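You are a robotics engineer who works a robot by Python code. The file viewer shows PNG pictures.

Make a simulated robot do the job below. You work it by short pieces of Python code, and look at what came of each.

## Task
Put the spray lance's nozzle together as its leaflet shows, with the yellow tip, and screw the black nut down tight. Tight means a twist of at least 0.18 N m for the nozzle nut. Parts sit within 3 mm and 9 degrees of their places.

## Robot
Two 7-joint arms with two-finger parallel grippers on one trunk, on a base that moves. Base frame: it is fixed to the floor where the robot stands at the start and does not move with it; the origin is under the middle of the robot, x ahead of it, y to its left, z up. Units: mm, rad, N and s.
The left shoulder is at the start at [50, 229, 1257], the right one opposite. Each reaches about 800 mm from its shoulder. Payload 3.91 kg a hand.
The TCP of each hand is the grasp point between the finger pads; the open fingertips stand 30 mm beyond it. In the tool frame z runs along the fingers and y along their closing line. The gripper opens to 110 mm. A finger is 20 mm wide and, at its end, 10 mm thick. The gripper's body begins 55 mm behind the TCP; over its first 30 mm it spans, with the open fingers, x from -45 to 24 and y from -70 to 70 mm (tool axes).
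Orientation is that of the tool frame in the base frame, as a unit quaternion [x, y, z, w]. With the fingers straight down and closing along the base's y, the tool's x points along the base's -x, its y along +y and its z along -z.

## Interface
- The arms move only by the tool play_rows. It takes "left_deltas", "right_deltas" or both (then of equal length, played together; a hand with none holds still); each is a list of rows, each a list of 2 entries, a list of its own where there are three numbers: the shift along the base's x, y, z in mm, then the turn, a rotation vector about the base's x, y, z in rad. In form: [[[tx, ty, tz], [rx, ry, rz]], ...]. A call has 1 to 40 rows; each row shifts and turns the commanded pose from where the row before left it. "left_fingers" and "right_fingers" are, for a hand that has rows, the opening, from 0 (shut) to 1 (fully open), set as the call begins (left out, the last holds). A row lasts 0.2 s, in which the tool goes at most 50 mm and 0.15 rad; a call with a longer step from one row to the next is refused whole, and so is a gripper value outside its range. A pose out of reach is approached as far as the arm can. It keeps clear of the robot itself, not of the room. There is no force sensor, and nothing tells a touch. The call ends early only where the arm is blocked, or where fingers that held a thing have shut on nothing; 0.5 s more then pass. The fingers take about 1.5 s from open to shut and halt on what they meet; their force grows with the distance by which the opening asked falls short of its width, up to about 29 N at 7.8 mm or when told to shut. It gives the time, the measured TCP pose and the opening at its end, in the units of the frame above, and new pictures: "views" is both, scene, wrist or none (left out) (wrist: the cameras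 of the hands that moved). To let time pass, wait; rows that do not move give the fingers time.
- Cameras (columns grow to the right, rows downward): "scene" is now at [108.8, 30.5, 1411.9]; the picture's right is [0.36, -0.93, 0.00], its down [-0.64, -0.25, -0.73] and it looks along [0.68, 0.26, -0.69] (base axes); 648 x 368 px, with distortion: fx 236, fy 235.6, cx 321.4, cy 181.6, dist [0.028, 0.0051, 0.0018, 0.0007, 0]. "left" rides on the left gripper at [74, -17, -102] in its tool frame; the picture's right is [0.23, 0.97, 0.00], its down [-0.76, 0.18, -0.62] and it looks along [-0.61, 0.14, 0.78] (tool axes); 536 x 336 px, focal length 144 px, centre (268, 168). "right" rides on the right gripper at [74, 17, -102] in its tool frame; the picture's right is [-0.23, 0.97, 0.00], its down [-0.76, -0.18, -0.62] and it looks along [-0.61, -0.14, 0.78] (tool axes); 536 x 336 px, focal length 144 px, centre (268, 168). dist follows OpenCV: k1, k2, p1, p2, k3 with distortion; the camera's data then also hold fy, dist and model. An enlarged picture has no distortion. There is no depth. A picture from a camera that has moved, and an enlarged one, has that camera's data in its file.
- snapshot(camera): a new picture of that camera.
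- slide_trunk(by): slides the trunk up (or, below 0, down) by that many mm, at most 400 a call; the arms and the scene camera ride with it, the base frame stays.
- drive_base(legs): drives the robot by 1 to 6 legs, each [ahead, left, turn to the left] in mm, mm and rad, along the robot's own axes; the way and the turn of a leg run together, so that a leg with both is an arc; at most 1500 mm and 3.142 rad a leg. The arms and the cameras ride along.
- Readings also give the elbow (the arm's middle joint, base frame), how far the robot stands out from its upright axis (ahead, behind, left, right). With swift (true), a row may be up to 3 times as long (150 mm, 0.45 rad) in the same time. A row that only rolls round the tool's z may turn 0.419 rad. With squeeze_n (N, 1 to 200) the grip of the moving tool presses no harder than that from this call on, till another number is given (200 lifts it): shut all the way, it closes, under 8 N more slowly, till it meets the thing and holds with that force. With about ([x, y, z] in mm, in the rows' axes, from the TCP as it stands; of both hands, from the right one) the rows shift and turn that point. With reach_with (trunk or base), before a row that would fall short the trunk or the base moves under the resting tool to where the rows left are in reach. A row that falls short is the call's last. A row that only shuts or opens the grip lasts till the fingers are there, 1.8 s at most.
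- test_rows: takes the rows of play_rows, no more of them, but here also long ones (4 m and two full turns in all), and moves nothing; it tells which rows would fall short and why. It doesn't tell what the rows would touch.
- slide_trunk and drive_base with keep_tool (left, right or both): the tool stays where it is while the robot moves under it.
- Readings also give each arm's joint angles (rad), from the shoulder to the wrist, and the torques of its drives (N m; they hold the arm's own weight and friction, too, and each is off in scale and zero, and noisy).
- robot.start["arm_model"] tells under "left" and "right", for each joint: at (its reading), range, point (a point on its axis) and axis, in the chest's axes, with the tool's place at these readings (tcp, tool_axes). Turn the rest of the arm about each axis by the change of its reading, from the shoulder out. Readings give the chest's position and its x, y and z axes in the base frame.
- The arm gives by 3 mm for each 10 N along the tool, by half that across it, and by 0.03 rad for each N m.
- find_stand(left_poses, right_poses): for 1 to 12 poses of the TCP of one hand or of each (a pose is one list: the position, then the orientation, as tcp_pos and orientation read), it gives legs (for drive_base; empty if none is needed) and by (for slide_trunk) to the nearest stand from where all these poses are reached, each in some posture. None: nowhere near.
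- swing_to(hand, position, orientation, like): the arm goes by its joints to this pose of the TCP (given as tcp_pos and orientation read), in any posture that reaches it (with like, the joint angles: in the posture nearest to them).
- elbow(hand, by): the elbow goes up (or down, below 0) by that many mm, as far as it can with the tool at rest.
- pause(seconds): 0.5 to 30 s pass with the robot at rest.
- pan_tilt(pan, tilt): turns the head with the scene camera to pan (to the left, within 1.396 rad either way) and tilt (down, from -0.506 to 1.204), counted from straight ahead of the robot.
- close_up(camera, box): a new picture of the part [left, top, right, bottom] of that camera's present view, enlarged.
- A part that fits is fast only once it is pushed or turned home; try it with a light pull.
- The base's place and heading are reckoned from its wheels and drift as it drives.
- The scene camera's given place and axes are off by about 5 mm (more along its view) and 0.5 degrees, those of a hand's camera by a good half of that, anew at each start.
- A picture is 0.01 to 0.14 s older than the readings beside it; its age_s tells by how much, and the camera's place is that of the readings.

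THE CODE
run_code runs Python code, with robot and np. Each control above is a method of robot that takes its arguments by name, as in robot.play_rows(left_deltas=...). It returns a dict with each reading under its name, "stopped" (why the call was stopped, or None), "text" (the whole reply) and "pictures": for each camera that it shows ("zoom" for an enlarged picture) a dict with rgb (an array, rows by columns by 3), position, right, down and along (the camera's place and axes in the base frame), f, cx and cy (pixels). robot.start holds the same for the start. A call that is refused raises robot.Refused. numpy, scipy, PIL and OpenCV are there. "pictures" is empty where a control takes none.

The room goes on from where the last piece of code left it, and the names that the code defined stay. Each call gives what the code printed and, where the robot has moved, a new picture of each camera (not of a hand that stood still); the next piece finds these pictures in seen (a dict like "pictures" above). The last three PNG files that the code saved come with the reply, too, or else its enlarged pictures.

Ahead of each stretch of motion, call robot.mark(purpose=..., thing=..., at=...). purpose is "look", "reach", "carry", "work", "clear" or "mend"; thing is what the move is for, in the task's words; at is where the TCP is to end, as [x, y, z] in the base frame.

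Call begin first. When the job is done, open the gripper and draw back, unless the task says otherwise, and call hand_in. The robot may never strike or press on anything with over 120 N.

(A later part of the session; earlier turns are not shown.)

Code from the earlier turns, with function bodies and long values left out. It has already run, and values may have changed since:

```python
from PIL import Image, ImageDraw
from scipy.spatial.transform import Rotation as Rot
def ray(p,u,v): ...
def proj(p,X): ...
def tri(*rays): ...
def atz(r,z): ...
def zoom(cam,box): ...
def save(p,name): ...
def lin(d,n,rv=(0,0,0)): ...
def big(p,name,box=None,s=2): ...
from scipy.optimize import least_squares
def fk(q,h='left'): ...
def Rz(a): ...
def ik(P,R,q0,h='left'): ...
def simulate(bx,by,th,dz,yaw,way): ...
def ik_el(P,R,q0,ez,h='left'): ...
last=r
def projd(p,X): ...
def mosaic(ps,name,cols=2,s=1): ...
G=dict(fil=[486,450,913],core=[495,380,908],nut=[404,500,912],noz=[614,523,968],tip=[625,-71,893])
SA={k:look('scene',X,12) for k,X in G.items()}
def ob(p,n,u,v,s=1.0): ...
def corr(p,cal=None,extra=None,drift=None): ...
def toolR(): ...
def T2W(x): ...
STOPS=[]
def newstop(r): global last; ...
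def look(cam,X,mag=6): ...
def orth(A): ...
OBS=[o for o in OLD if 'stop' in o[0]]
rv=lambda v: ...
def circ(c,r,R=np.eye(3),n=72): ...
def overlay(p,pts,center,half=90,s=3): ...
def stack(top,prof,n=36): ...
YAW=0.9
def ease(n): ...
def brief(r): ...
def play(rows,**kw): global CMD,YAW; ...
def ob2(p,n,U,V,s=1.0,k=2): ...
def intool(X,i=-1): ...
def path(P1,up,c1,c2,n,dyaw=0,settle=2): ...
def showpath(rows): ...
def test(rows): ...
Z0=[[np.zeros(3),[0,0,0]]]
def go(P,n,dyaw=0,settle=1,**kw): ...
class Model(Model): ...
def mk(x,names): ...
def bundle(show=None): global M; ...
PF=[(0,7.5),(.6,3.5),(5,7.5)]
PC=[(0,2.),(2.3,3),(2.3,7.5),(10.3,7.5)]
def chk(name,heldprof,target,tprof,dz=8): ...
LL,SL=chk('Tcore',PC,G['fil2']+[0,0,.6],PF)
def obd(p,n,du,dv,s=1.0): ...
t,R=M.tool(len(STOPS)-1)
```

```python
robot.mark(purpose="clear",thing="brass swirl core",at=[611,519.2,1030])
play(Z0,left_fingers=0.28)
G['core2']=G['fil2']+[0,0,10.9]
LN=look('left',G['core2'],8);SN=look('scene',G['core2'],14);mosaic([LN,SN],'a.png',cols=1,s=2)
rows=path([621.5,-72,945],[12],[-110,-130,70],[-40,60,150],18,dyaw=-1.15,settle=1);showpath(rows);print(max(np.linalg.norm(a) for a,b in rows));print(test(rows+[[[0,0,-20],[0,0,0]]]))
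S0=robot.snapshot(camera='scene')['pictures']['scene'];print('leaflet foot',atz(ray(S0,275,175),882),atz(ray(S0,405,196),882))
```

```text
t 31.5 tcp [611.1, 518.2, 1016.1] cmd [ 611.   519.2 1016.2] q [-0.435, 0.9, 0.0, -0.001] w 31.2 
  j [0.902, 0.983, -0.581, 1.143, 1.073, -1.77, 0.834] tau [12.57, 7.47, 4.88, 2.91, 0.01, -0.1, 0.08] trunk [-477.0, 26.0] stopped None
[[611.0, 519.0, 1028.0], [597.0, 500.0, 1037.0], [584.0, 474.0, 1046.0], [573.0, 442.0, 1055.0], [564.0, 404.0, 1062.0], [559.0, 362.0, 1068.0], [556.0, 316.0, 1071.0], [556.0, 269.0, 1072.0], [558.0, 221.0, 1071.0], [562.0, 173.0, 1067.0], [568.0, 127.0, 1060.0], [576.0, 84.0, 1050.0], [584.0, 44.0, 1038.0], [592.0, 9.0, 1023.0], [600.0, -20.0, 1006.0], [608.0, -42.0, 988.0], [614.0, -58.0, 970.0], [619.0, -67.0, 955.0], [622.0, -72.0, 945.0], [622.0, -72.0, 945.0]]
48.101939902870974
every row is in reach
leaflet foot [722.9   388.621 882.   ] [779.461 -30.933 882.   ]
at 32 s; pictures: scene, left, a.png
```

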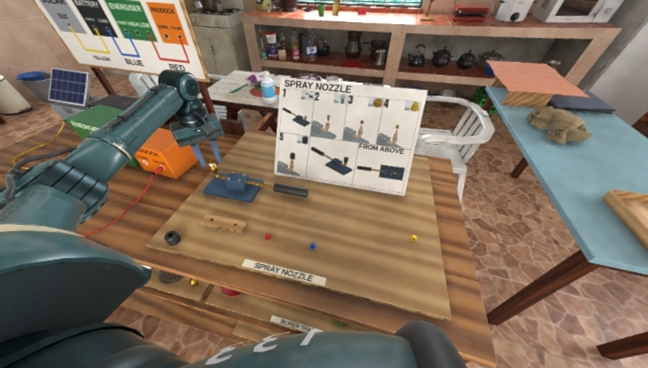

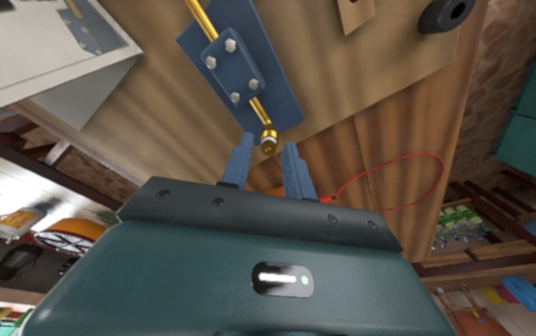

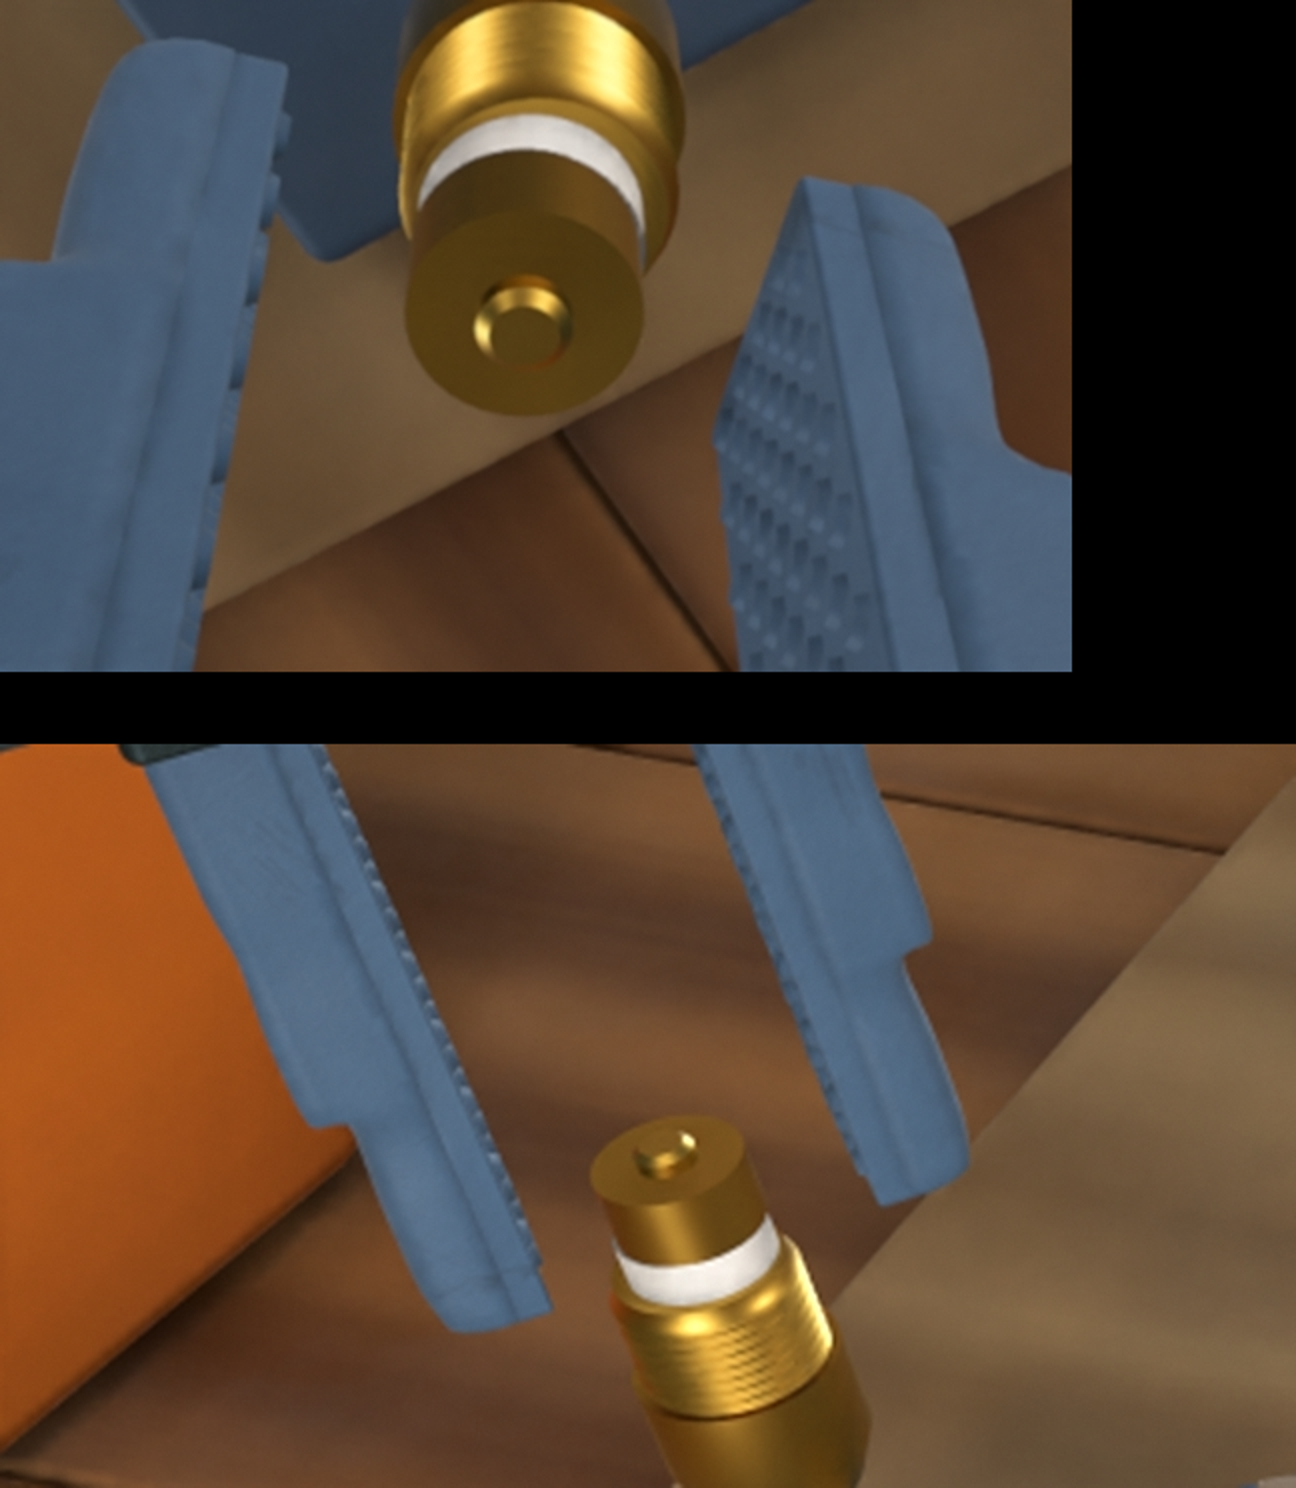

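```python
ob2(LN,'core2',523,336);ob2(SN,'core2',664,1147-744,1.5);ob2(LN,'F+-',289,65);ob2(LN,'F++',804,176);ob2(SN,'F+-',883,1207-744,1.5);ob2(SN,'F++',553,1309-744,1.5)
rows=path([621.5,-72,944],[8,14],[-110,-130,45],[-40,60,130],18,dyaw=-1.15,settle=1);t_=test(rows);print(t_,max(np.linalg.norm(a) for a,b in rows))
if t_.startswith('every'):
    robot.mark(purpose="reach",thing="yellow tip",at=[621.5,-72,927])
    play(rows)
    LO=look('left',G['tip']+[0,0,5],7);SO=look('scene',G['tip']+[0,0,5],16);mosaic([LO,SO],'a.png',cols=1,s=2)
```

```text
every row is in reach 47.33939988283112
t 35.9 tcp [622.0, -73.0, 942.3] cmd [621.5 -72.  944. ] q [0.123, 0.992, 0.001, -0.002] w 31.2 
  j [1.211, -0.113, -1.389, 0.939, 1.155, -1.538, 0.785] tau [16.37, -1.17, 4.3, 2.38, -0.09, 0.03, 0.1] trunk [-477.0, 26.0] stopped None
at 36 s; pictures: scene, left, a.png
```

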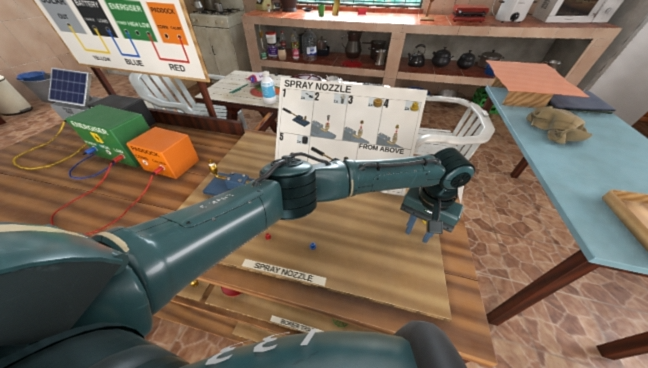

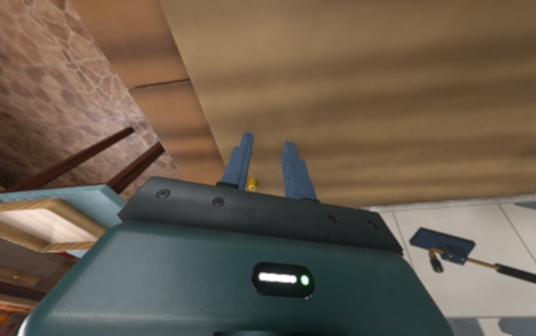

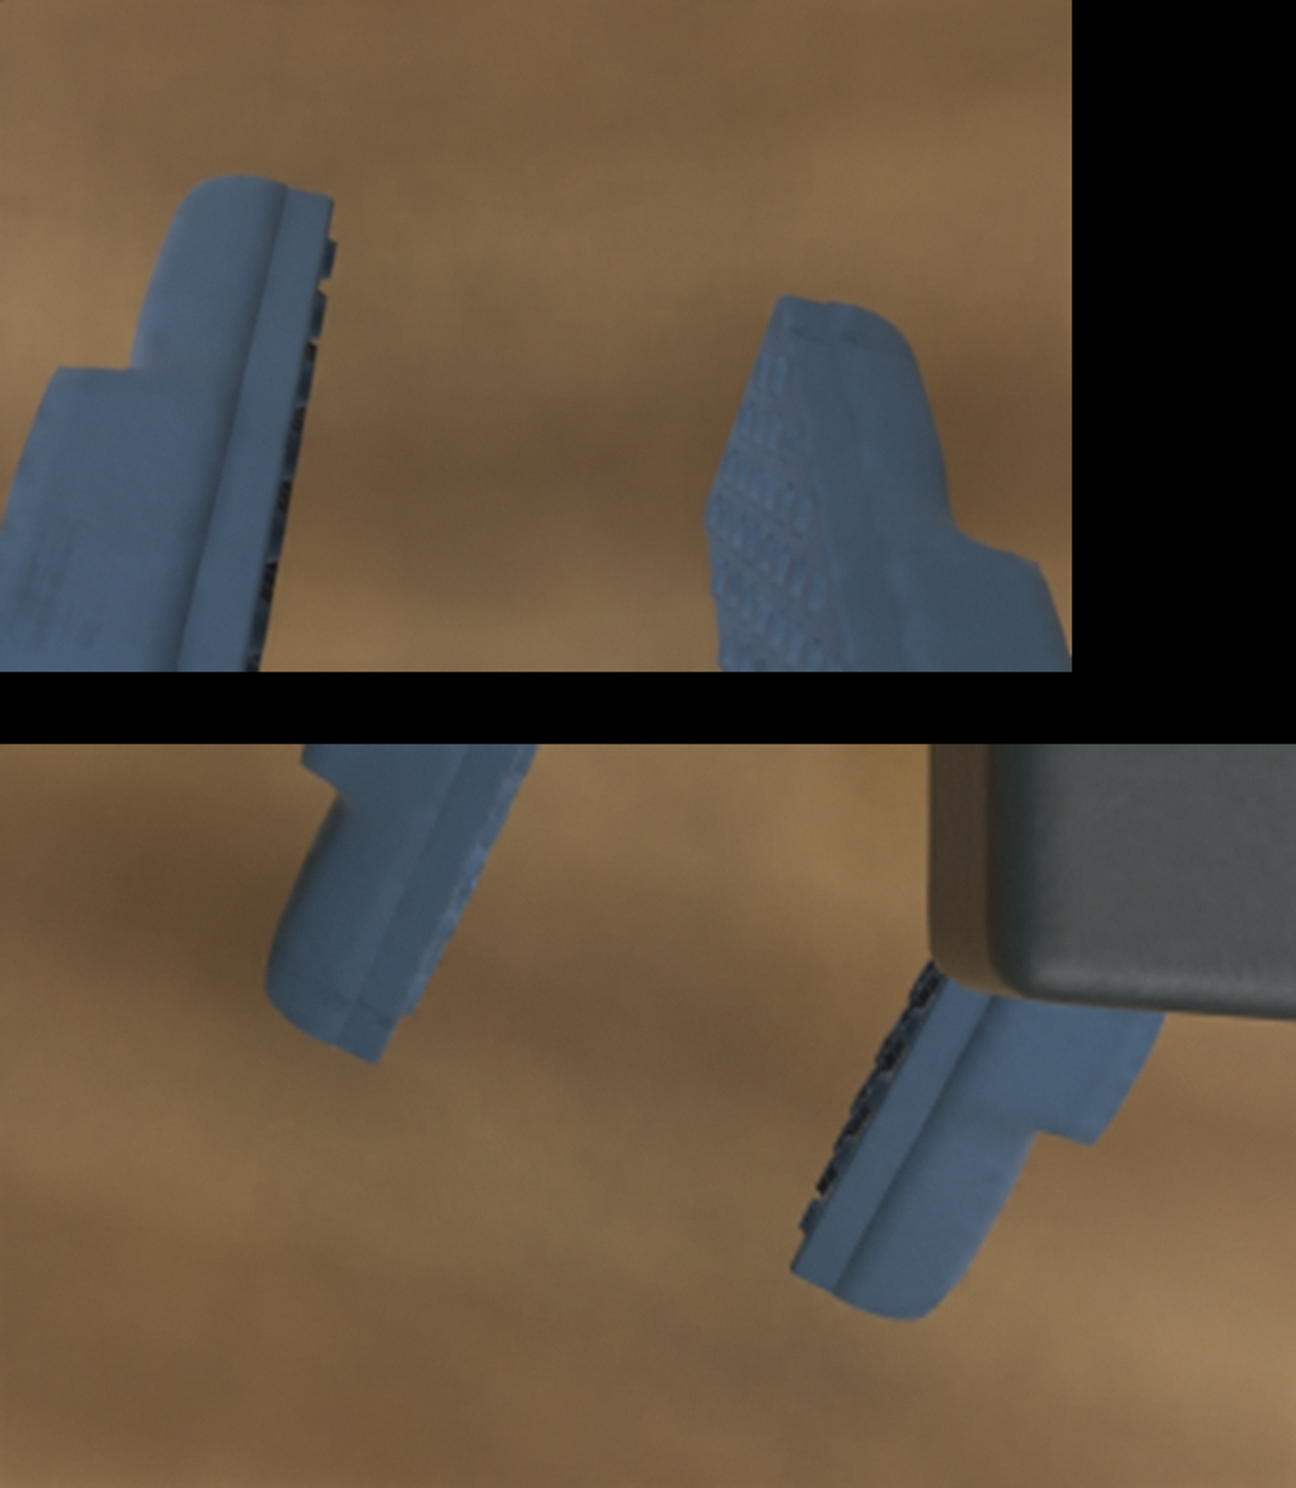

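```python
def lookpx(cam,u,v,mag):
    p=robot.snapshot(camera=cam)['pictures'][cam];H,W=p['rgb'].shape[:2];w=W/mag/2;h=H/mag/2
    z=zoom(cam,[max(0,u-w),max(0,v-h),min(W,u+w),min(H,v+h)]);z['cam']=cam;z['stop']=len(STOPS)-1;return z
LP=lookpx('left',252,184,10);big(LP,'a.png')
X=atz(ray(M.cam(LP),268,168),897);print(X)
RP=look('right',X,8);SP=look('scene',X,5);big(RP,'b.png');SQ=look('scene',G['core2'],12);mosaic([SP,SQ],'c.png')
print(last['text'])
```

```text
[692.11  -97.223 897.   ]
time: 35.9
left_tcp_pos: [622.0, -73.0, 942.3]
left_orientation: [0.123, 0.992, 0.001, -0.002]
left_gripper_width: 31.2
left_joint angles: [1.211, -0.113, -1.389, 0.939, 1.155, -1.538, 0.785]
left_joint torques: [16.37, -1.17, 4.3, 2.38, -0.09, 0.03, 0.1]
left_elbow: [454.4, 173.9, 1150.7]
right_tcp_pos: [377.5, -292.1, 1180.2]
right_orientation: [0.001, 1.0, 0.0, 0.0]
right_gripper_width: 110.0
right_joint angles: [1.662, 1.417, -1.154, 2.429, -1.164, 1.883, -2.061]
right_joint torques: [5.29, 0.01, 4.94, -2.16, 0.04, -0.08, -0.03]
right_elbow: [226.4, -531.1, 1269.9]
left joints allow a turn about the tool's z of: [3.84, -2.269]
trunk travel left (down, up): [-477.0, 26.0]
robot x, y, heading: [116.5, 2.1, -0.003]
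stands out: [555.0, 295.0, 295.0, 596.0]
chest position: [113.5, 0.8, 1255.9]
chest axes: [[1.0, -0.0026, 0.0], [0.0026, 1.0, 0.0002], [0.0, -0.0002, 1.0]]
head pan, tilt: [0.367, 0.756]
at 36 s; pictures: a.png, b.png, c.png
```

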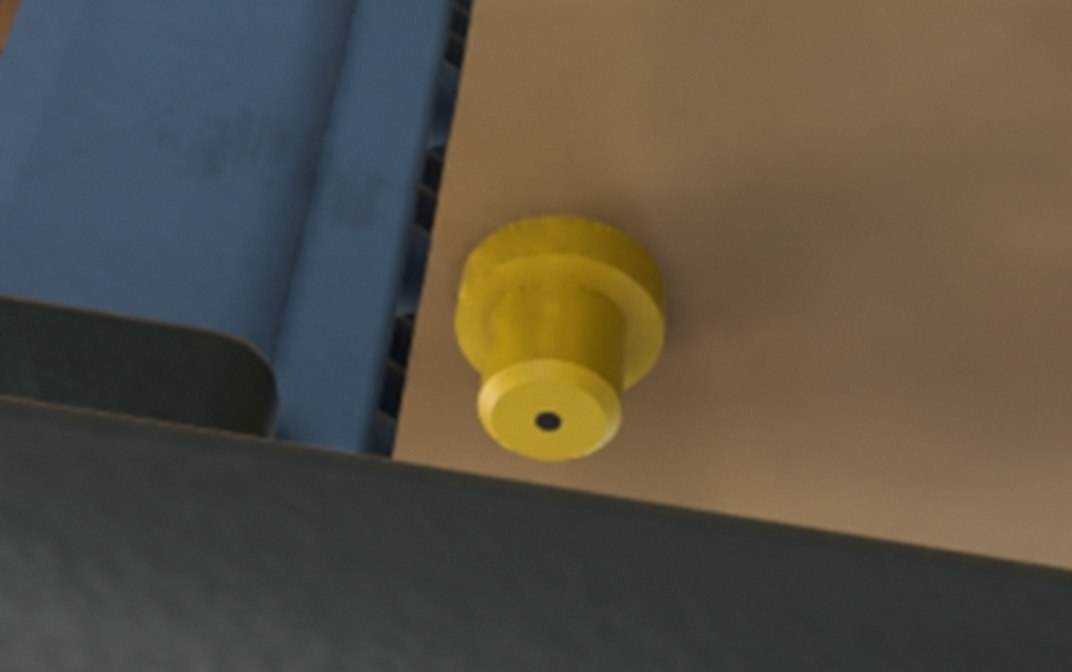

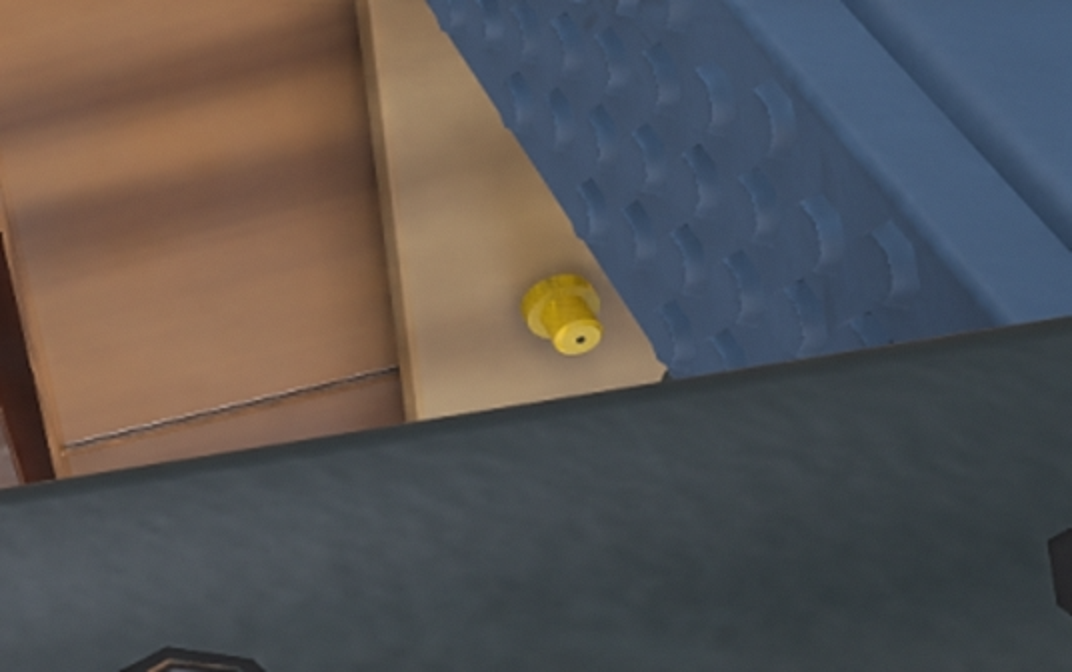

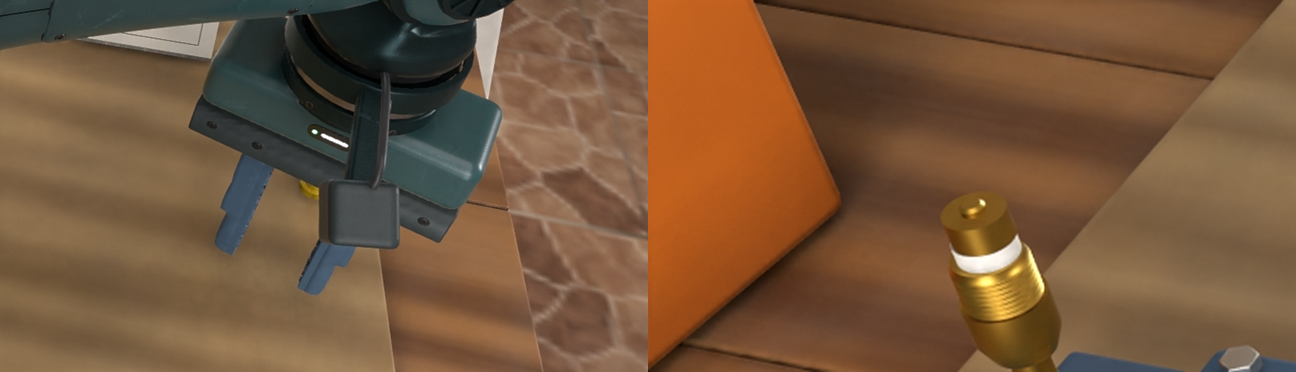

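```python
RP['stand']=1
print('with right cam',tri(ray(M.cam(LP),273.5,210.5),ray(corr(RP),290,169.5)))
G['tip2']=atz(ray(M.cam(LP),273.5,210.5),904.5);print(G['tip2'])
PT=[(0,3.7),(1,4.75),(9.5,4.75),(9.5,7.5),(13.5,7.5)]
mosaic([overlay(LP,stack(G['tip2'],PT),G['tip2']-[0,0,7],100,3),overlay(SA['tip'],stack(G['tip'],PT),G['tip']-[0,0,7],60,5)],'a.png')
TILT=0.28;ax=np.array([-np.sin(YAW),np.cos(YAW),0]);zt=Rot.from_rotvec(-TILT*ax).apply([0,0,-1]);print(YAW,zt)
Pg=np.r_[G['tip2'][:2],897.8]-30*zt;print(Pg)
rows=path(Pg+[0,0,25],[5],[10,-3,14],[-10,3,10],9,settle=2)
for k,s in zip(range(1,10),ease(9)): rows[k][1]=-TILT*ax*s
showpath(rows);print(test(rows+[[[0,0,-26],[0,0,0]],[[0,0,50],[0,0,0]]]))
```

```text
with right cam (array([690.03 , -95.236, 908.348]), [0.71, 0.71])
[693.044 -95.845 904.5  ]
-0.2499999999999999 [ 0.268 -0.068 -0.961]
[685.011 -93.794 926.632]
[[622.0, -72.0, 949.0], [625.0, -73.0, 953.0], [632.0, -76.0, 956.0], [641.0, -79.0, 958.0], [652.0, -82.0, 959.0], [662.0, -86.0, 959.0], [671.0, -89.0, 958.0], [678.0, -92.0, 956.0], [683.0, -93.0, 953.0], [685.0, -94.0, 952.0], [685.0, -94.0, 952.0], [685.0, -94.0, 952.0]]
every row is in reach
at 36 s; pictures: scene, a.png
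```

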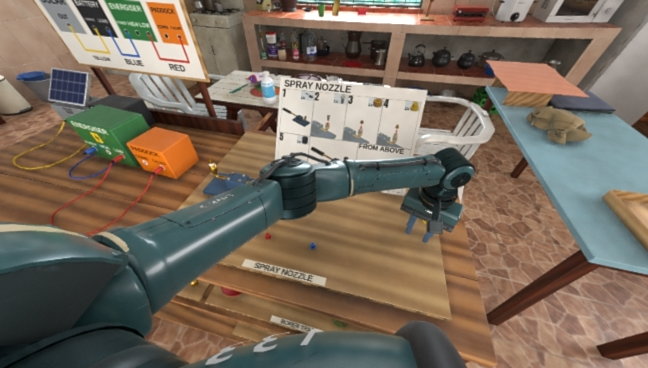

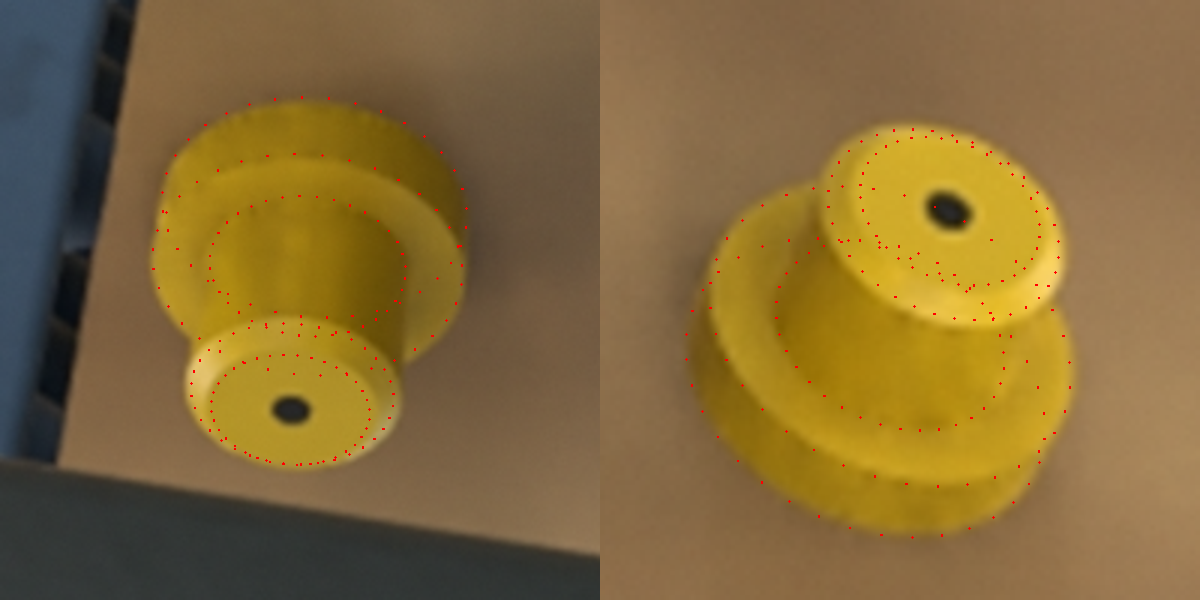

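```python
ob(LP,'tip2',273.5,210.5);ob2(SO,'F++',378,1064-744,1.5);ob2(SO,'F+-',790,1271-744,1.5);ob(SQ,'core2',972-648,204,1.5)
robot.mark(purpose="mend",thing="yellow tip",at=Pg.round(1).tolist())
play(rows)
LQ=look('left',G['tip2'],7);SQ=look('scene',G['tip2']+[0,0,5],14);RQ=look('right',G['tip2']+[0,0,5],10);mosaic([LQ,SQ],'a.png',cols=1,s=2);big(RQ,'b.png')
```

```text
t 38.4 tcp [683.6, -92.0, 950.9] cmd [685.01 -93.79 951.63] q [0.126, 0.982, -0.018, 0.137] w 31.2 
  j [1.237, -0.162, -1.403, 0.831, 0.991, -1.302, 0.759] tau [16.19, -1.27, 4.15, 2.35, -0.2, 0.14, 0.05] trunk [-477.0, 26.0] stopped None
at 38 s; pictures: scene, left, a.png, b.png
```

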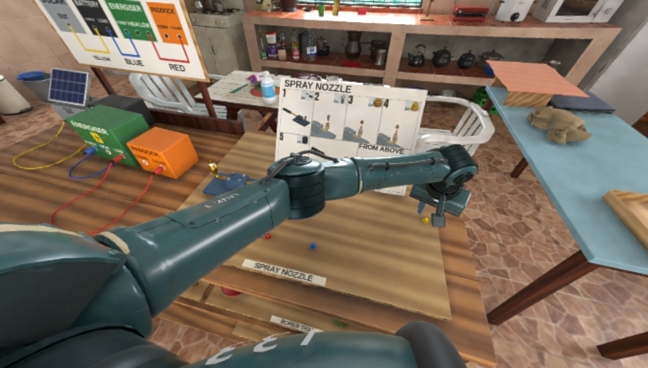

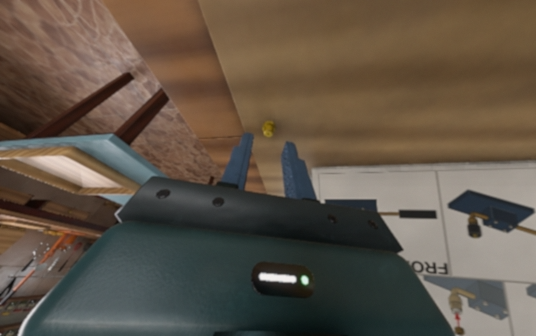

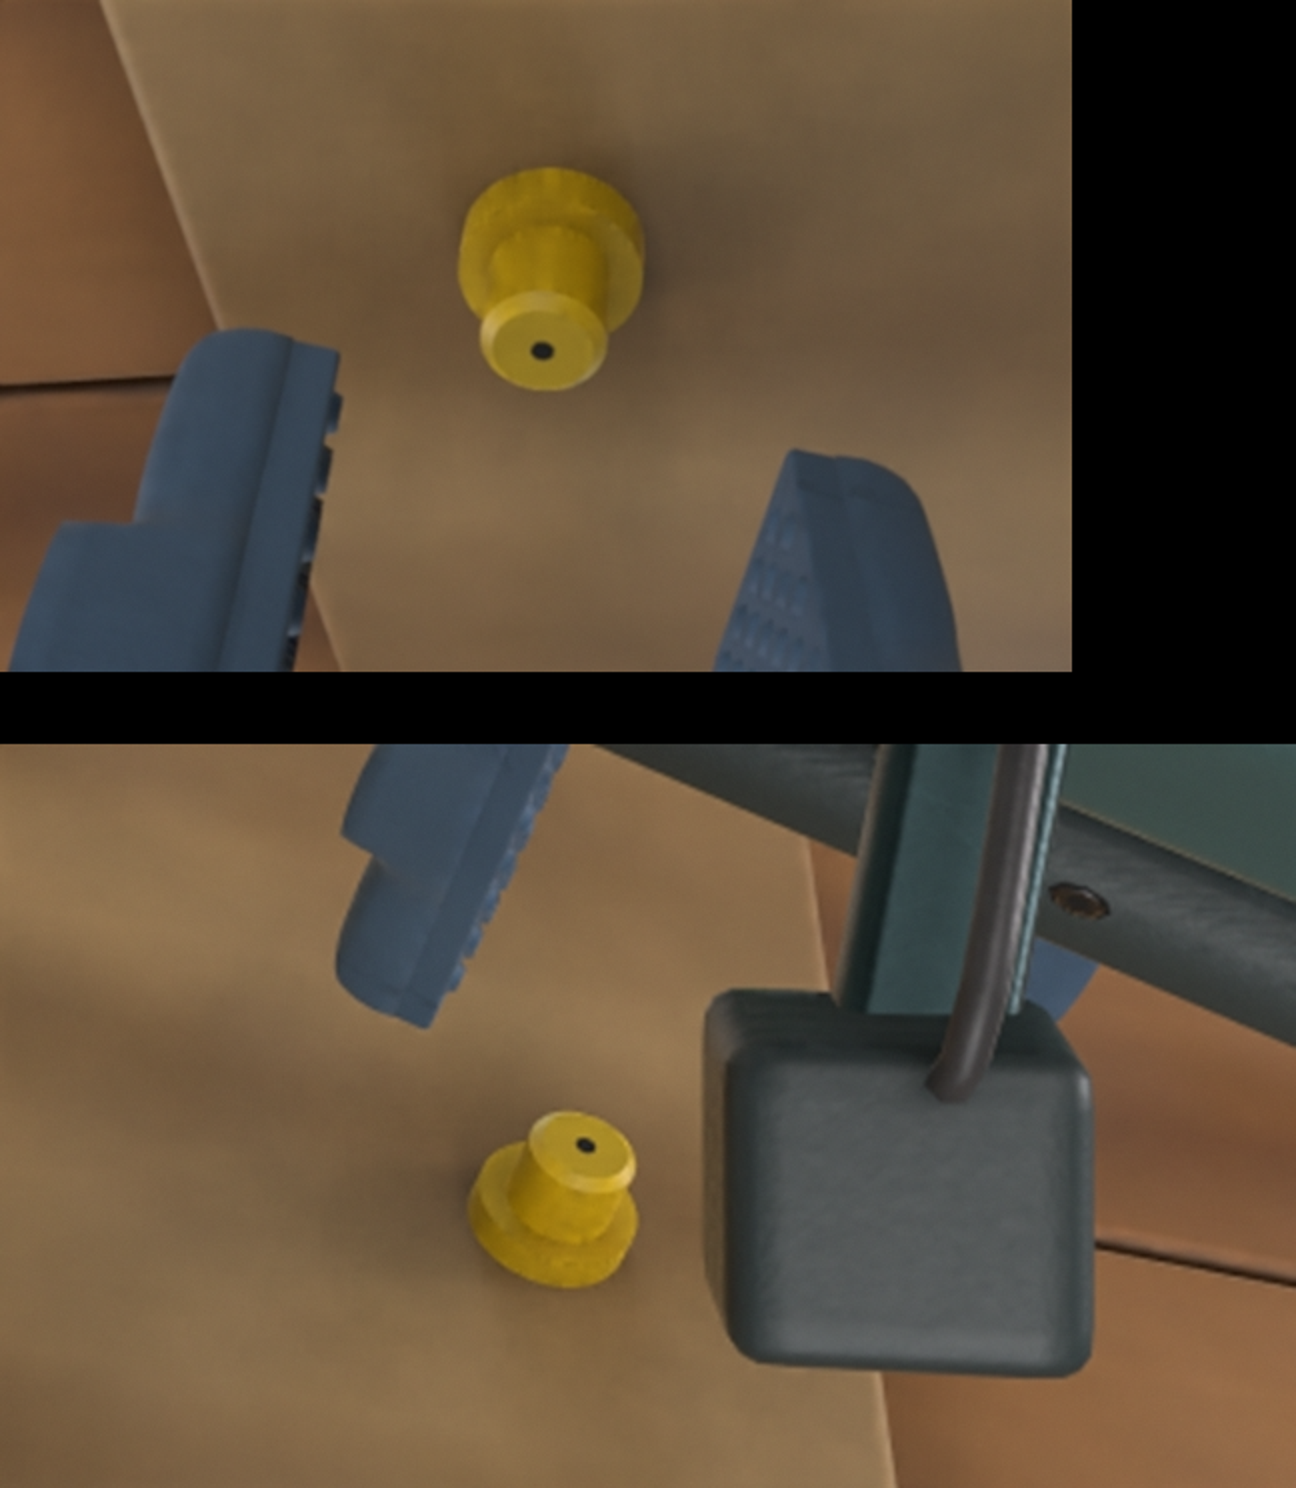

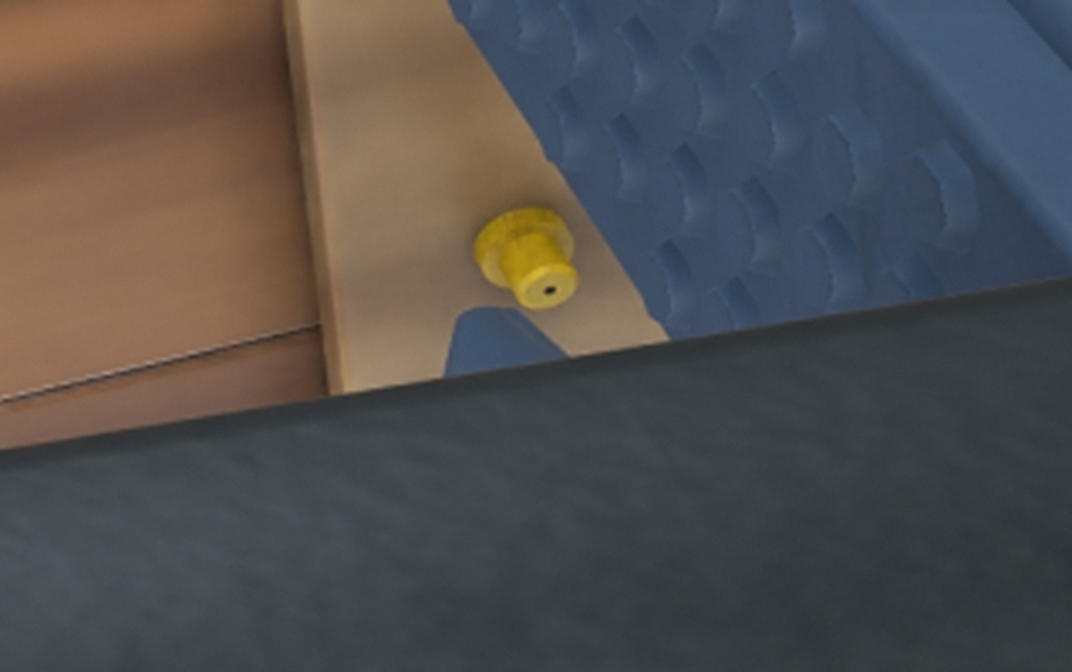

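```python
def bundle(show=None):
    global M
    names=sorted({o[1] for o in OBS if o[1][0]!='F'});ns=len(STOPS)
    x0=np.r_[M.x[:15],np.concatenate([G[n] for n in names]),np.zeros(9*ns)].astype(float);k=15+3*len(names)
    used=sorted({o[0]['stop'] for o in OBS})
    idx=np.array(list(range(k))+[k+6*i+j for i in used for j in range(6)]+[k+6*ns+3*i+j for i in used for j in range(3)])
    sig=np.r_[[6,6,6,8,8,8,3,3,3,5,5,5,1,.5,.3],np.full(3*len(names),50),np.tile([.6,.6,.6,1.3,1.3,1.3],ns),np.full(3*ns,1.0)]
    mu=x0.copy();mu[:15]=np.r_[np.zeros(12),9.5,.4,29.8]
    def full(y):
        x=x0.copy();x[idx]=y;return x
    def f(y):
        x=full(y);m=mk(x,names);cc={};res=[]
        for p,n,u,v,s in OBS:
            if id(p) not in cc: cc[id(p)]=m.cam(p)
            res.append((proj(cc[id(p)],m.pt(n,p['stop']))-[u,v])/s)
        return np.concatenate(res+[((x-mu)/sig)[idx]])
    s=least_squares(f,x0[idx],max_nfev=3);M=mk(full(s.x),names);sd=np.sqrt(np.diag(np.linalg.inv(s.jac.T@s.jac)))
    for i,n in enumerate(names):
        G[n]=M.pts[n].copy()
        if show is None or n in show: print(n,G[n].round(2),sd[15+3*i:18+3*i].round(2))
    e=s.fun[:2*len(OBS)].reshape(-1,2)
    print('tool',M.tool(ns-1)[0].round(2),M.tool(ns-1)[1][:,2],'rms',np.sqrt((e**2).mean()).round(2),[(o[0]['cam'],o[0]['stop'],o[1],x.round(1)) for o,x in zip(OBS,e) if np.abs(x).max()>1.8])
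ob2(LQ,'tip2',542.5,351);ob2(SQ,'tip2',585.5,1145-744);ob2(SQ,'F++',430,1029-744,1.5)
bundle()
t,R=M.tool(len(STOPS)-1);print('fingertip centre',t+R@[0,0,30])
PT=[(0,4),(1,5),(9.5,5),(9.5,7.5),(13.5,7.5)]
mosaic([overlay(p,stack(G['tip2'],PT),G['tip2']-[0,0,7],70,4) for p in (LQ,SQ)],'a.png')
```

```text
Tcore [-0.8  -0.13 22.06] [0.4  0.11 0.66]
Tfil [ 0.6  -0.11 24.9 ] [0.3  0.1  0.49]
b1 [604.4  467.1  946.91] [0.34 0.34 0.53]
b2 [628.63 469.82 946.67] [0.37 0.37 0.56]
b4 [632.28 433.88 946.9 ] [0.38 0.35 0.57]
core [494.19 377.4  913.8 ] [0.31 0.3  0.59]
core2 [611.41 519.74 994.05] [0.57 0.69 0.85]
fil [485.46 446.69 916.68] [0.33 0.4  0.67]
fil2 [611.31 520.16 983.98] [0.34 0.4  0.61]
noz [610.74 519.89 979.5 ] [0.35 0.39 0.56]
nut [405.33 498.39 918.77] [0.31 0.45 0.62]
tip [622.74 -69.65 904.74] [1.   0.65 1.25]
tip2 [692.67 -95.53 903.56] [2.13 0.54 2.25]
tool [683.97 -92.46 951.37] [ 0.266 -0.07  -0.962] rms 0.4 []
fingertip centre [691.938 -94.569 922.525]
at 38 s; pictures: a.png
```

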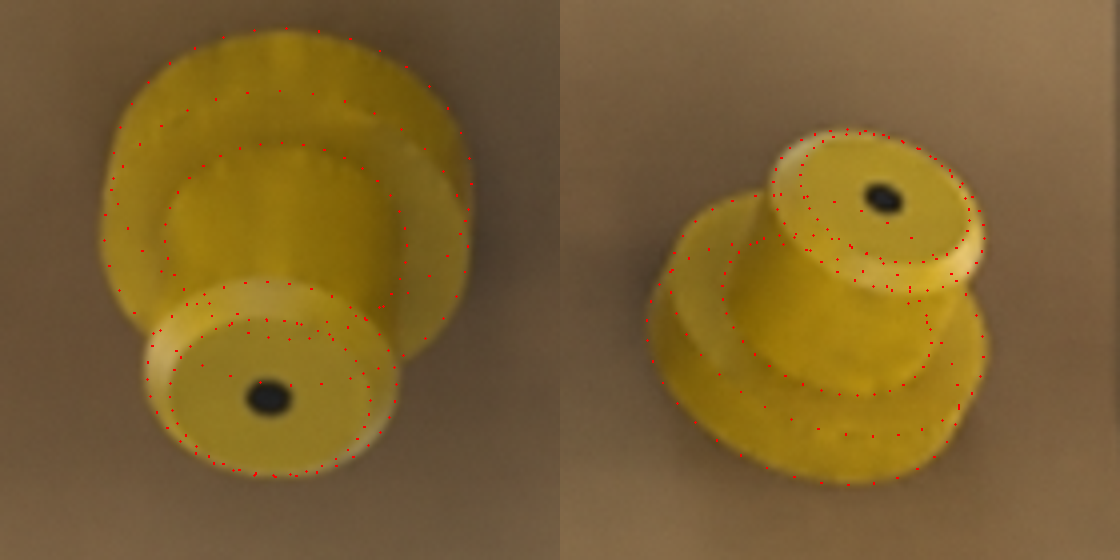

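```python
G['tip2']=atz(ray(M.cam(LQ),271,175.25),904.7);print(G['tip2'])
Pg=np.r_[G['tip2'][:2],898.2]-30*zt
robot.mark(purpose="reach",thing="yellow tip",at=Pg.round(1).tolist())
go(Pg,7,settle=2)
LR=look('left',G['tip2'],7);SR=look('scene',G['tip2'],14);RR=look('right',G['tip2']+[0,0,5],10);mosaic([LR,SR],'a.png',cols=1,s=2);big(RR,'b.png',s=1)
```

```text
[691.657 -95.44  904.7  ]
t 40.3 tcp [684.7, -94.0, 927.1] cmd [683.62 -93.39 927.03] q [0.126, 0.982, -0.018, 0.137] w 31.2 
  j [1.199, -0.19, -1.414, 0.763, 0.97, -1.25, 0.738] tau [16.09, -2.55, 3.59, 1.97, -0.23, 0.21, 0.02] trunk [-477.0, 26.0] stopped None
at 40 s; pictures: scene, left, a.png, b.png
```

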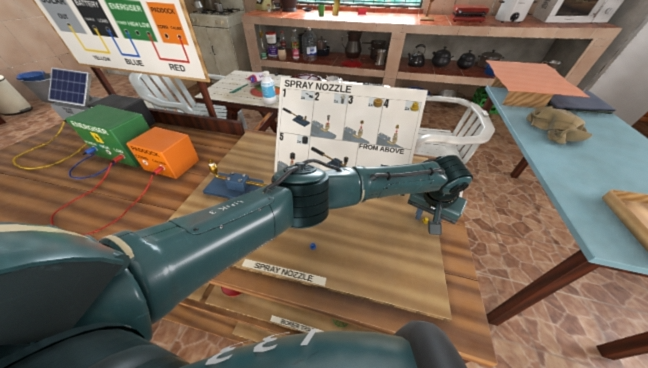

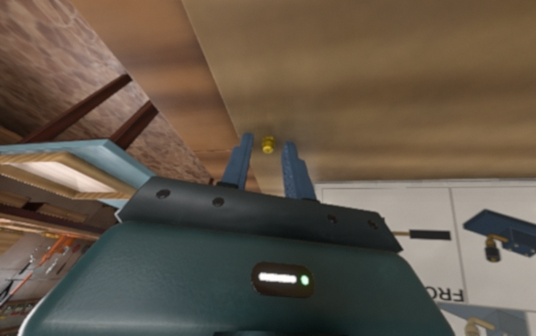

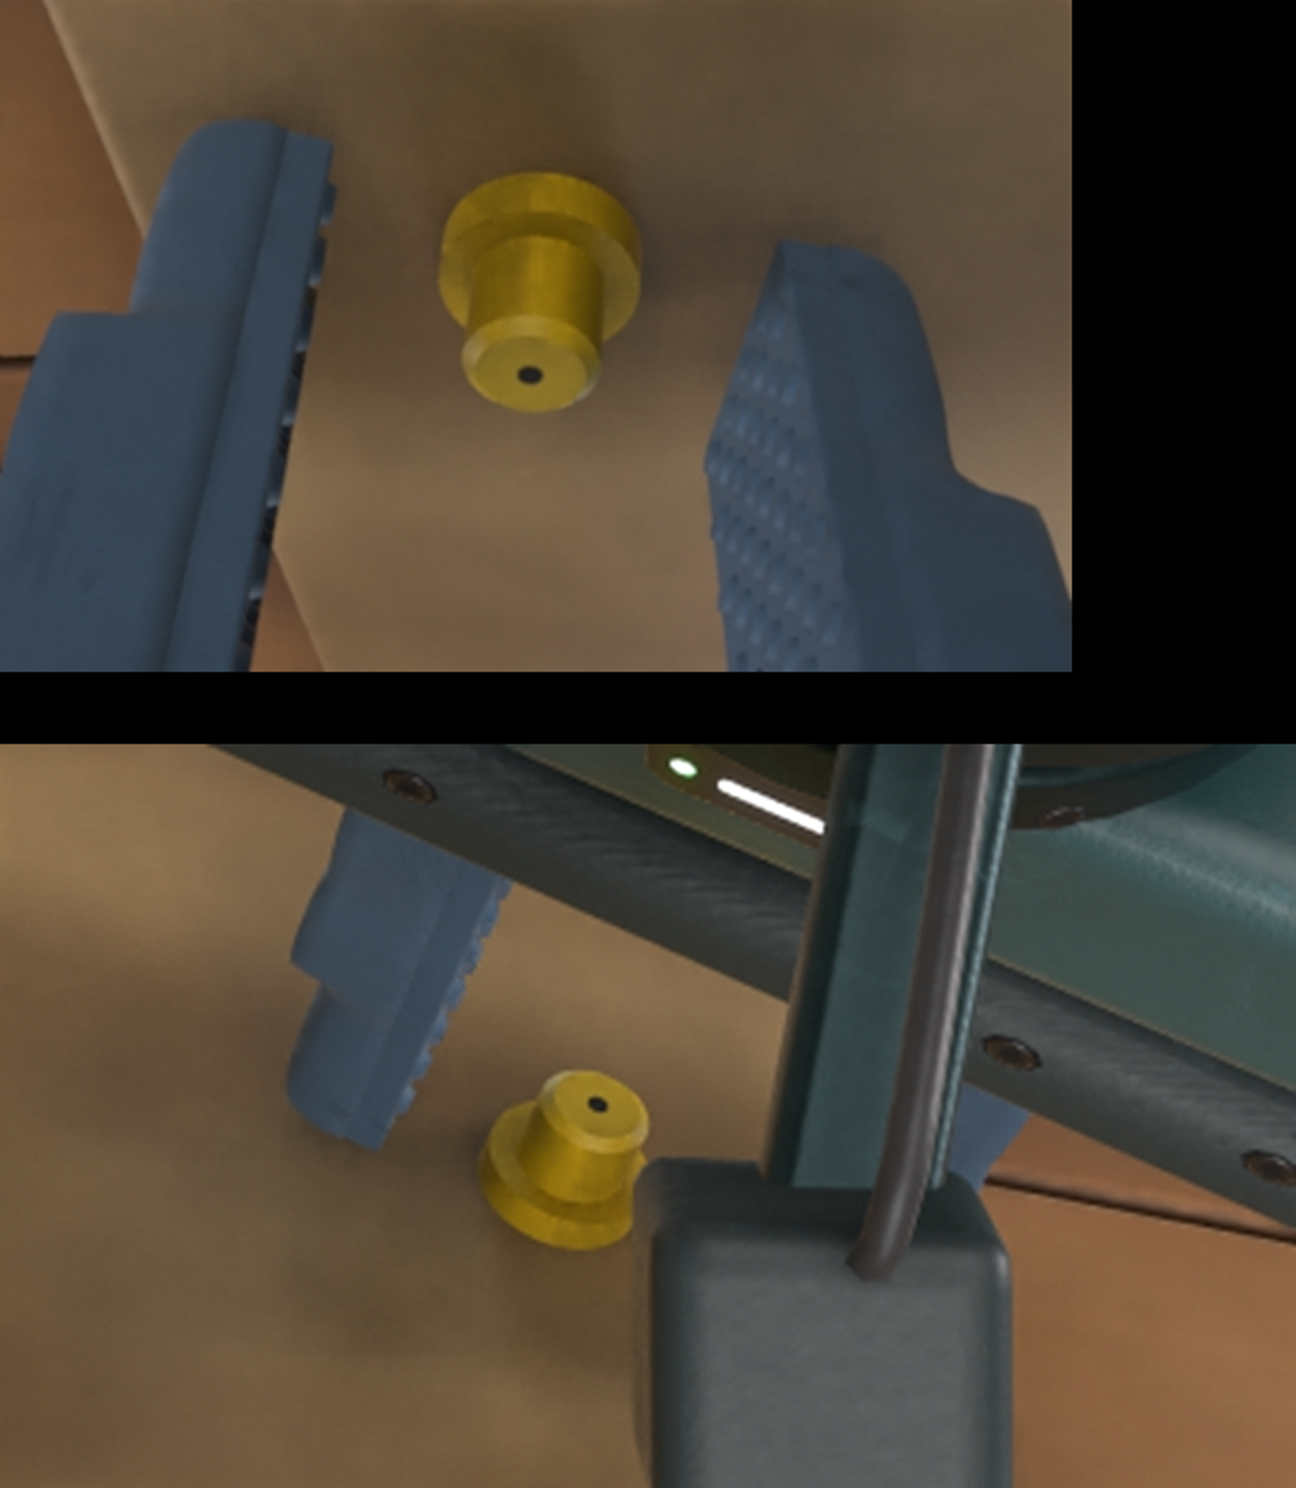

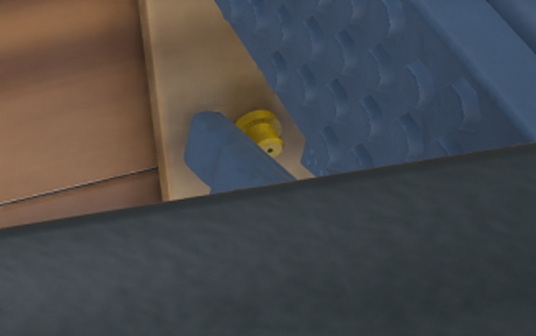

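```python
ob2(LR,'tip2',530,375);ob2(SR,'tip2',597.5,1105-744);ob2(SR,'F++',378,1151-744,1.5);ob2(LR,'F++',779,241);ob2(LR,'F+-',333,142)
bundle(['tip2']);t,R=M.tool(len(STOPS)-1)
cr=corr(RR);ims=[]
for z in (901.5,904.7,908):
    X=atz(ray(M.cam(LR),264.75,187.25),z);print(z,X,intool(X))
    sh=np.array([269.5,150.5])-proj(cr,X)
    im=Image.fromarray(RR['rgb'].astype('uint8')).crop((170,90,310,200)).resize((560,440),Image.BICUBIC);d=ImageDraw.Draw(im)
    for x in (-9.8,9.8):
        for zz in np.linspace(0,29.8,16):
            for y in (-16.5,):
                a,b=(proj(cr,t+R@[x,y,zz])+sh-[170,90]+.5)*4;d.ellipse([a-1,b-1,a+1,b+1],fill='red')
    ims.append(im)
mosaic(ims,'a.png',cols=3);print('fingertip centre',t+R@[0,0,30])
```

```text
tip2 [692.68 -95.55 904.06] [1.43 0.41 1.48]
tool [684.23 -93.88 926.62] [ 0.264 -0.069 -0.962] rms 0.41 []
901.5 [695.531 -95.863 901.5  ] [-4.146  0.946 27.287]
904.7 [692.053 -95.516 904.7  ] [-1.698  0.404 23.266]
908 [688.467 -95.159 908.   ] [ 0.827 -0.154 19.119]
fingertip centre [692.149 -95.964 897.758]
at 40 s; pictures: a.png
```

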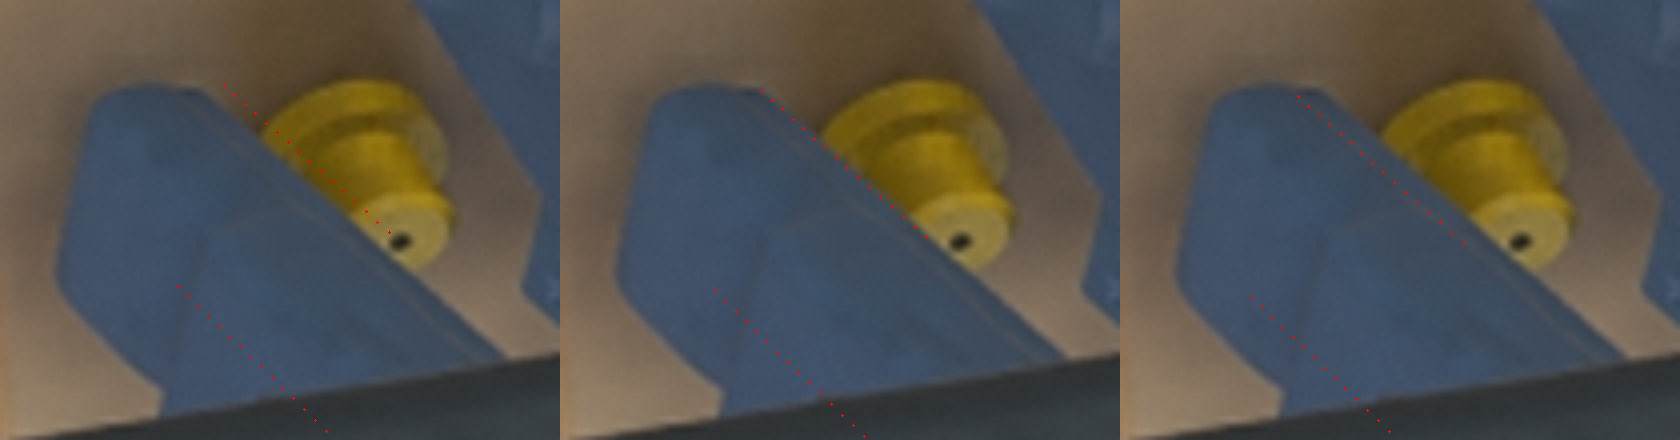

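```python
play(Z0,left_fingers=0,squeeze_n=10)
LS=look('left',G['tip2'],8);SS=look('scene',G['tip2'],14)
t,R=M.tool(len(STOPS)-1);G['Ttip']=np.array([-1.6,-.1,23.2]);top=t+R@G['Ttip']
mosaic([overlay(p,stack(top,PT),top-[0,0,5],110,3) for p in (LS,SS)],'a.png')
```

```text
t 42.3 tcp [684.7, -94.2, 927.1] cmd [683.62 -93.39 927.03] q [0.126, 0.982, -0.018, 0.137] w 8.8 
  j [1.199, -0.19, -1.414, 0.763, 0.97, -1.25, 0.738] tau [16.45, -1.84, 3.78, 2.19, -0.18, 0.15, 0.05] trunk [-477.0, 26.0] stopped None
at 42 s; pictures: scene, left, a.png
```

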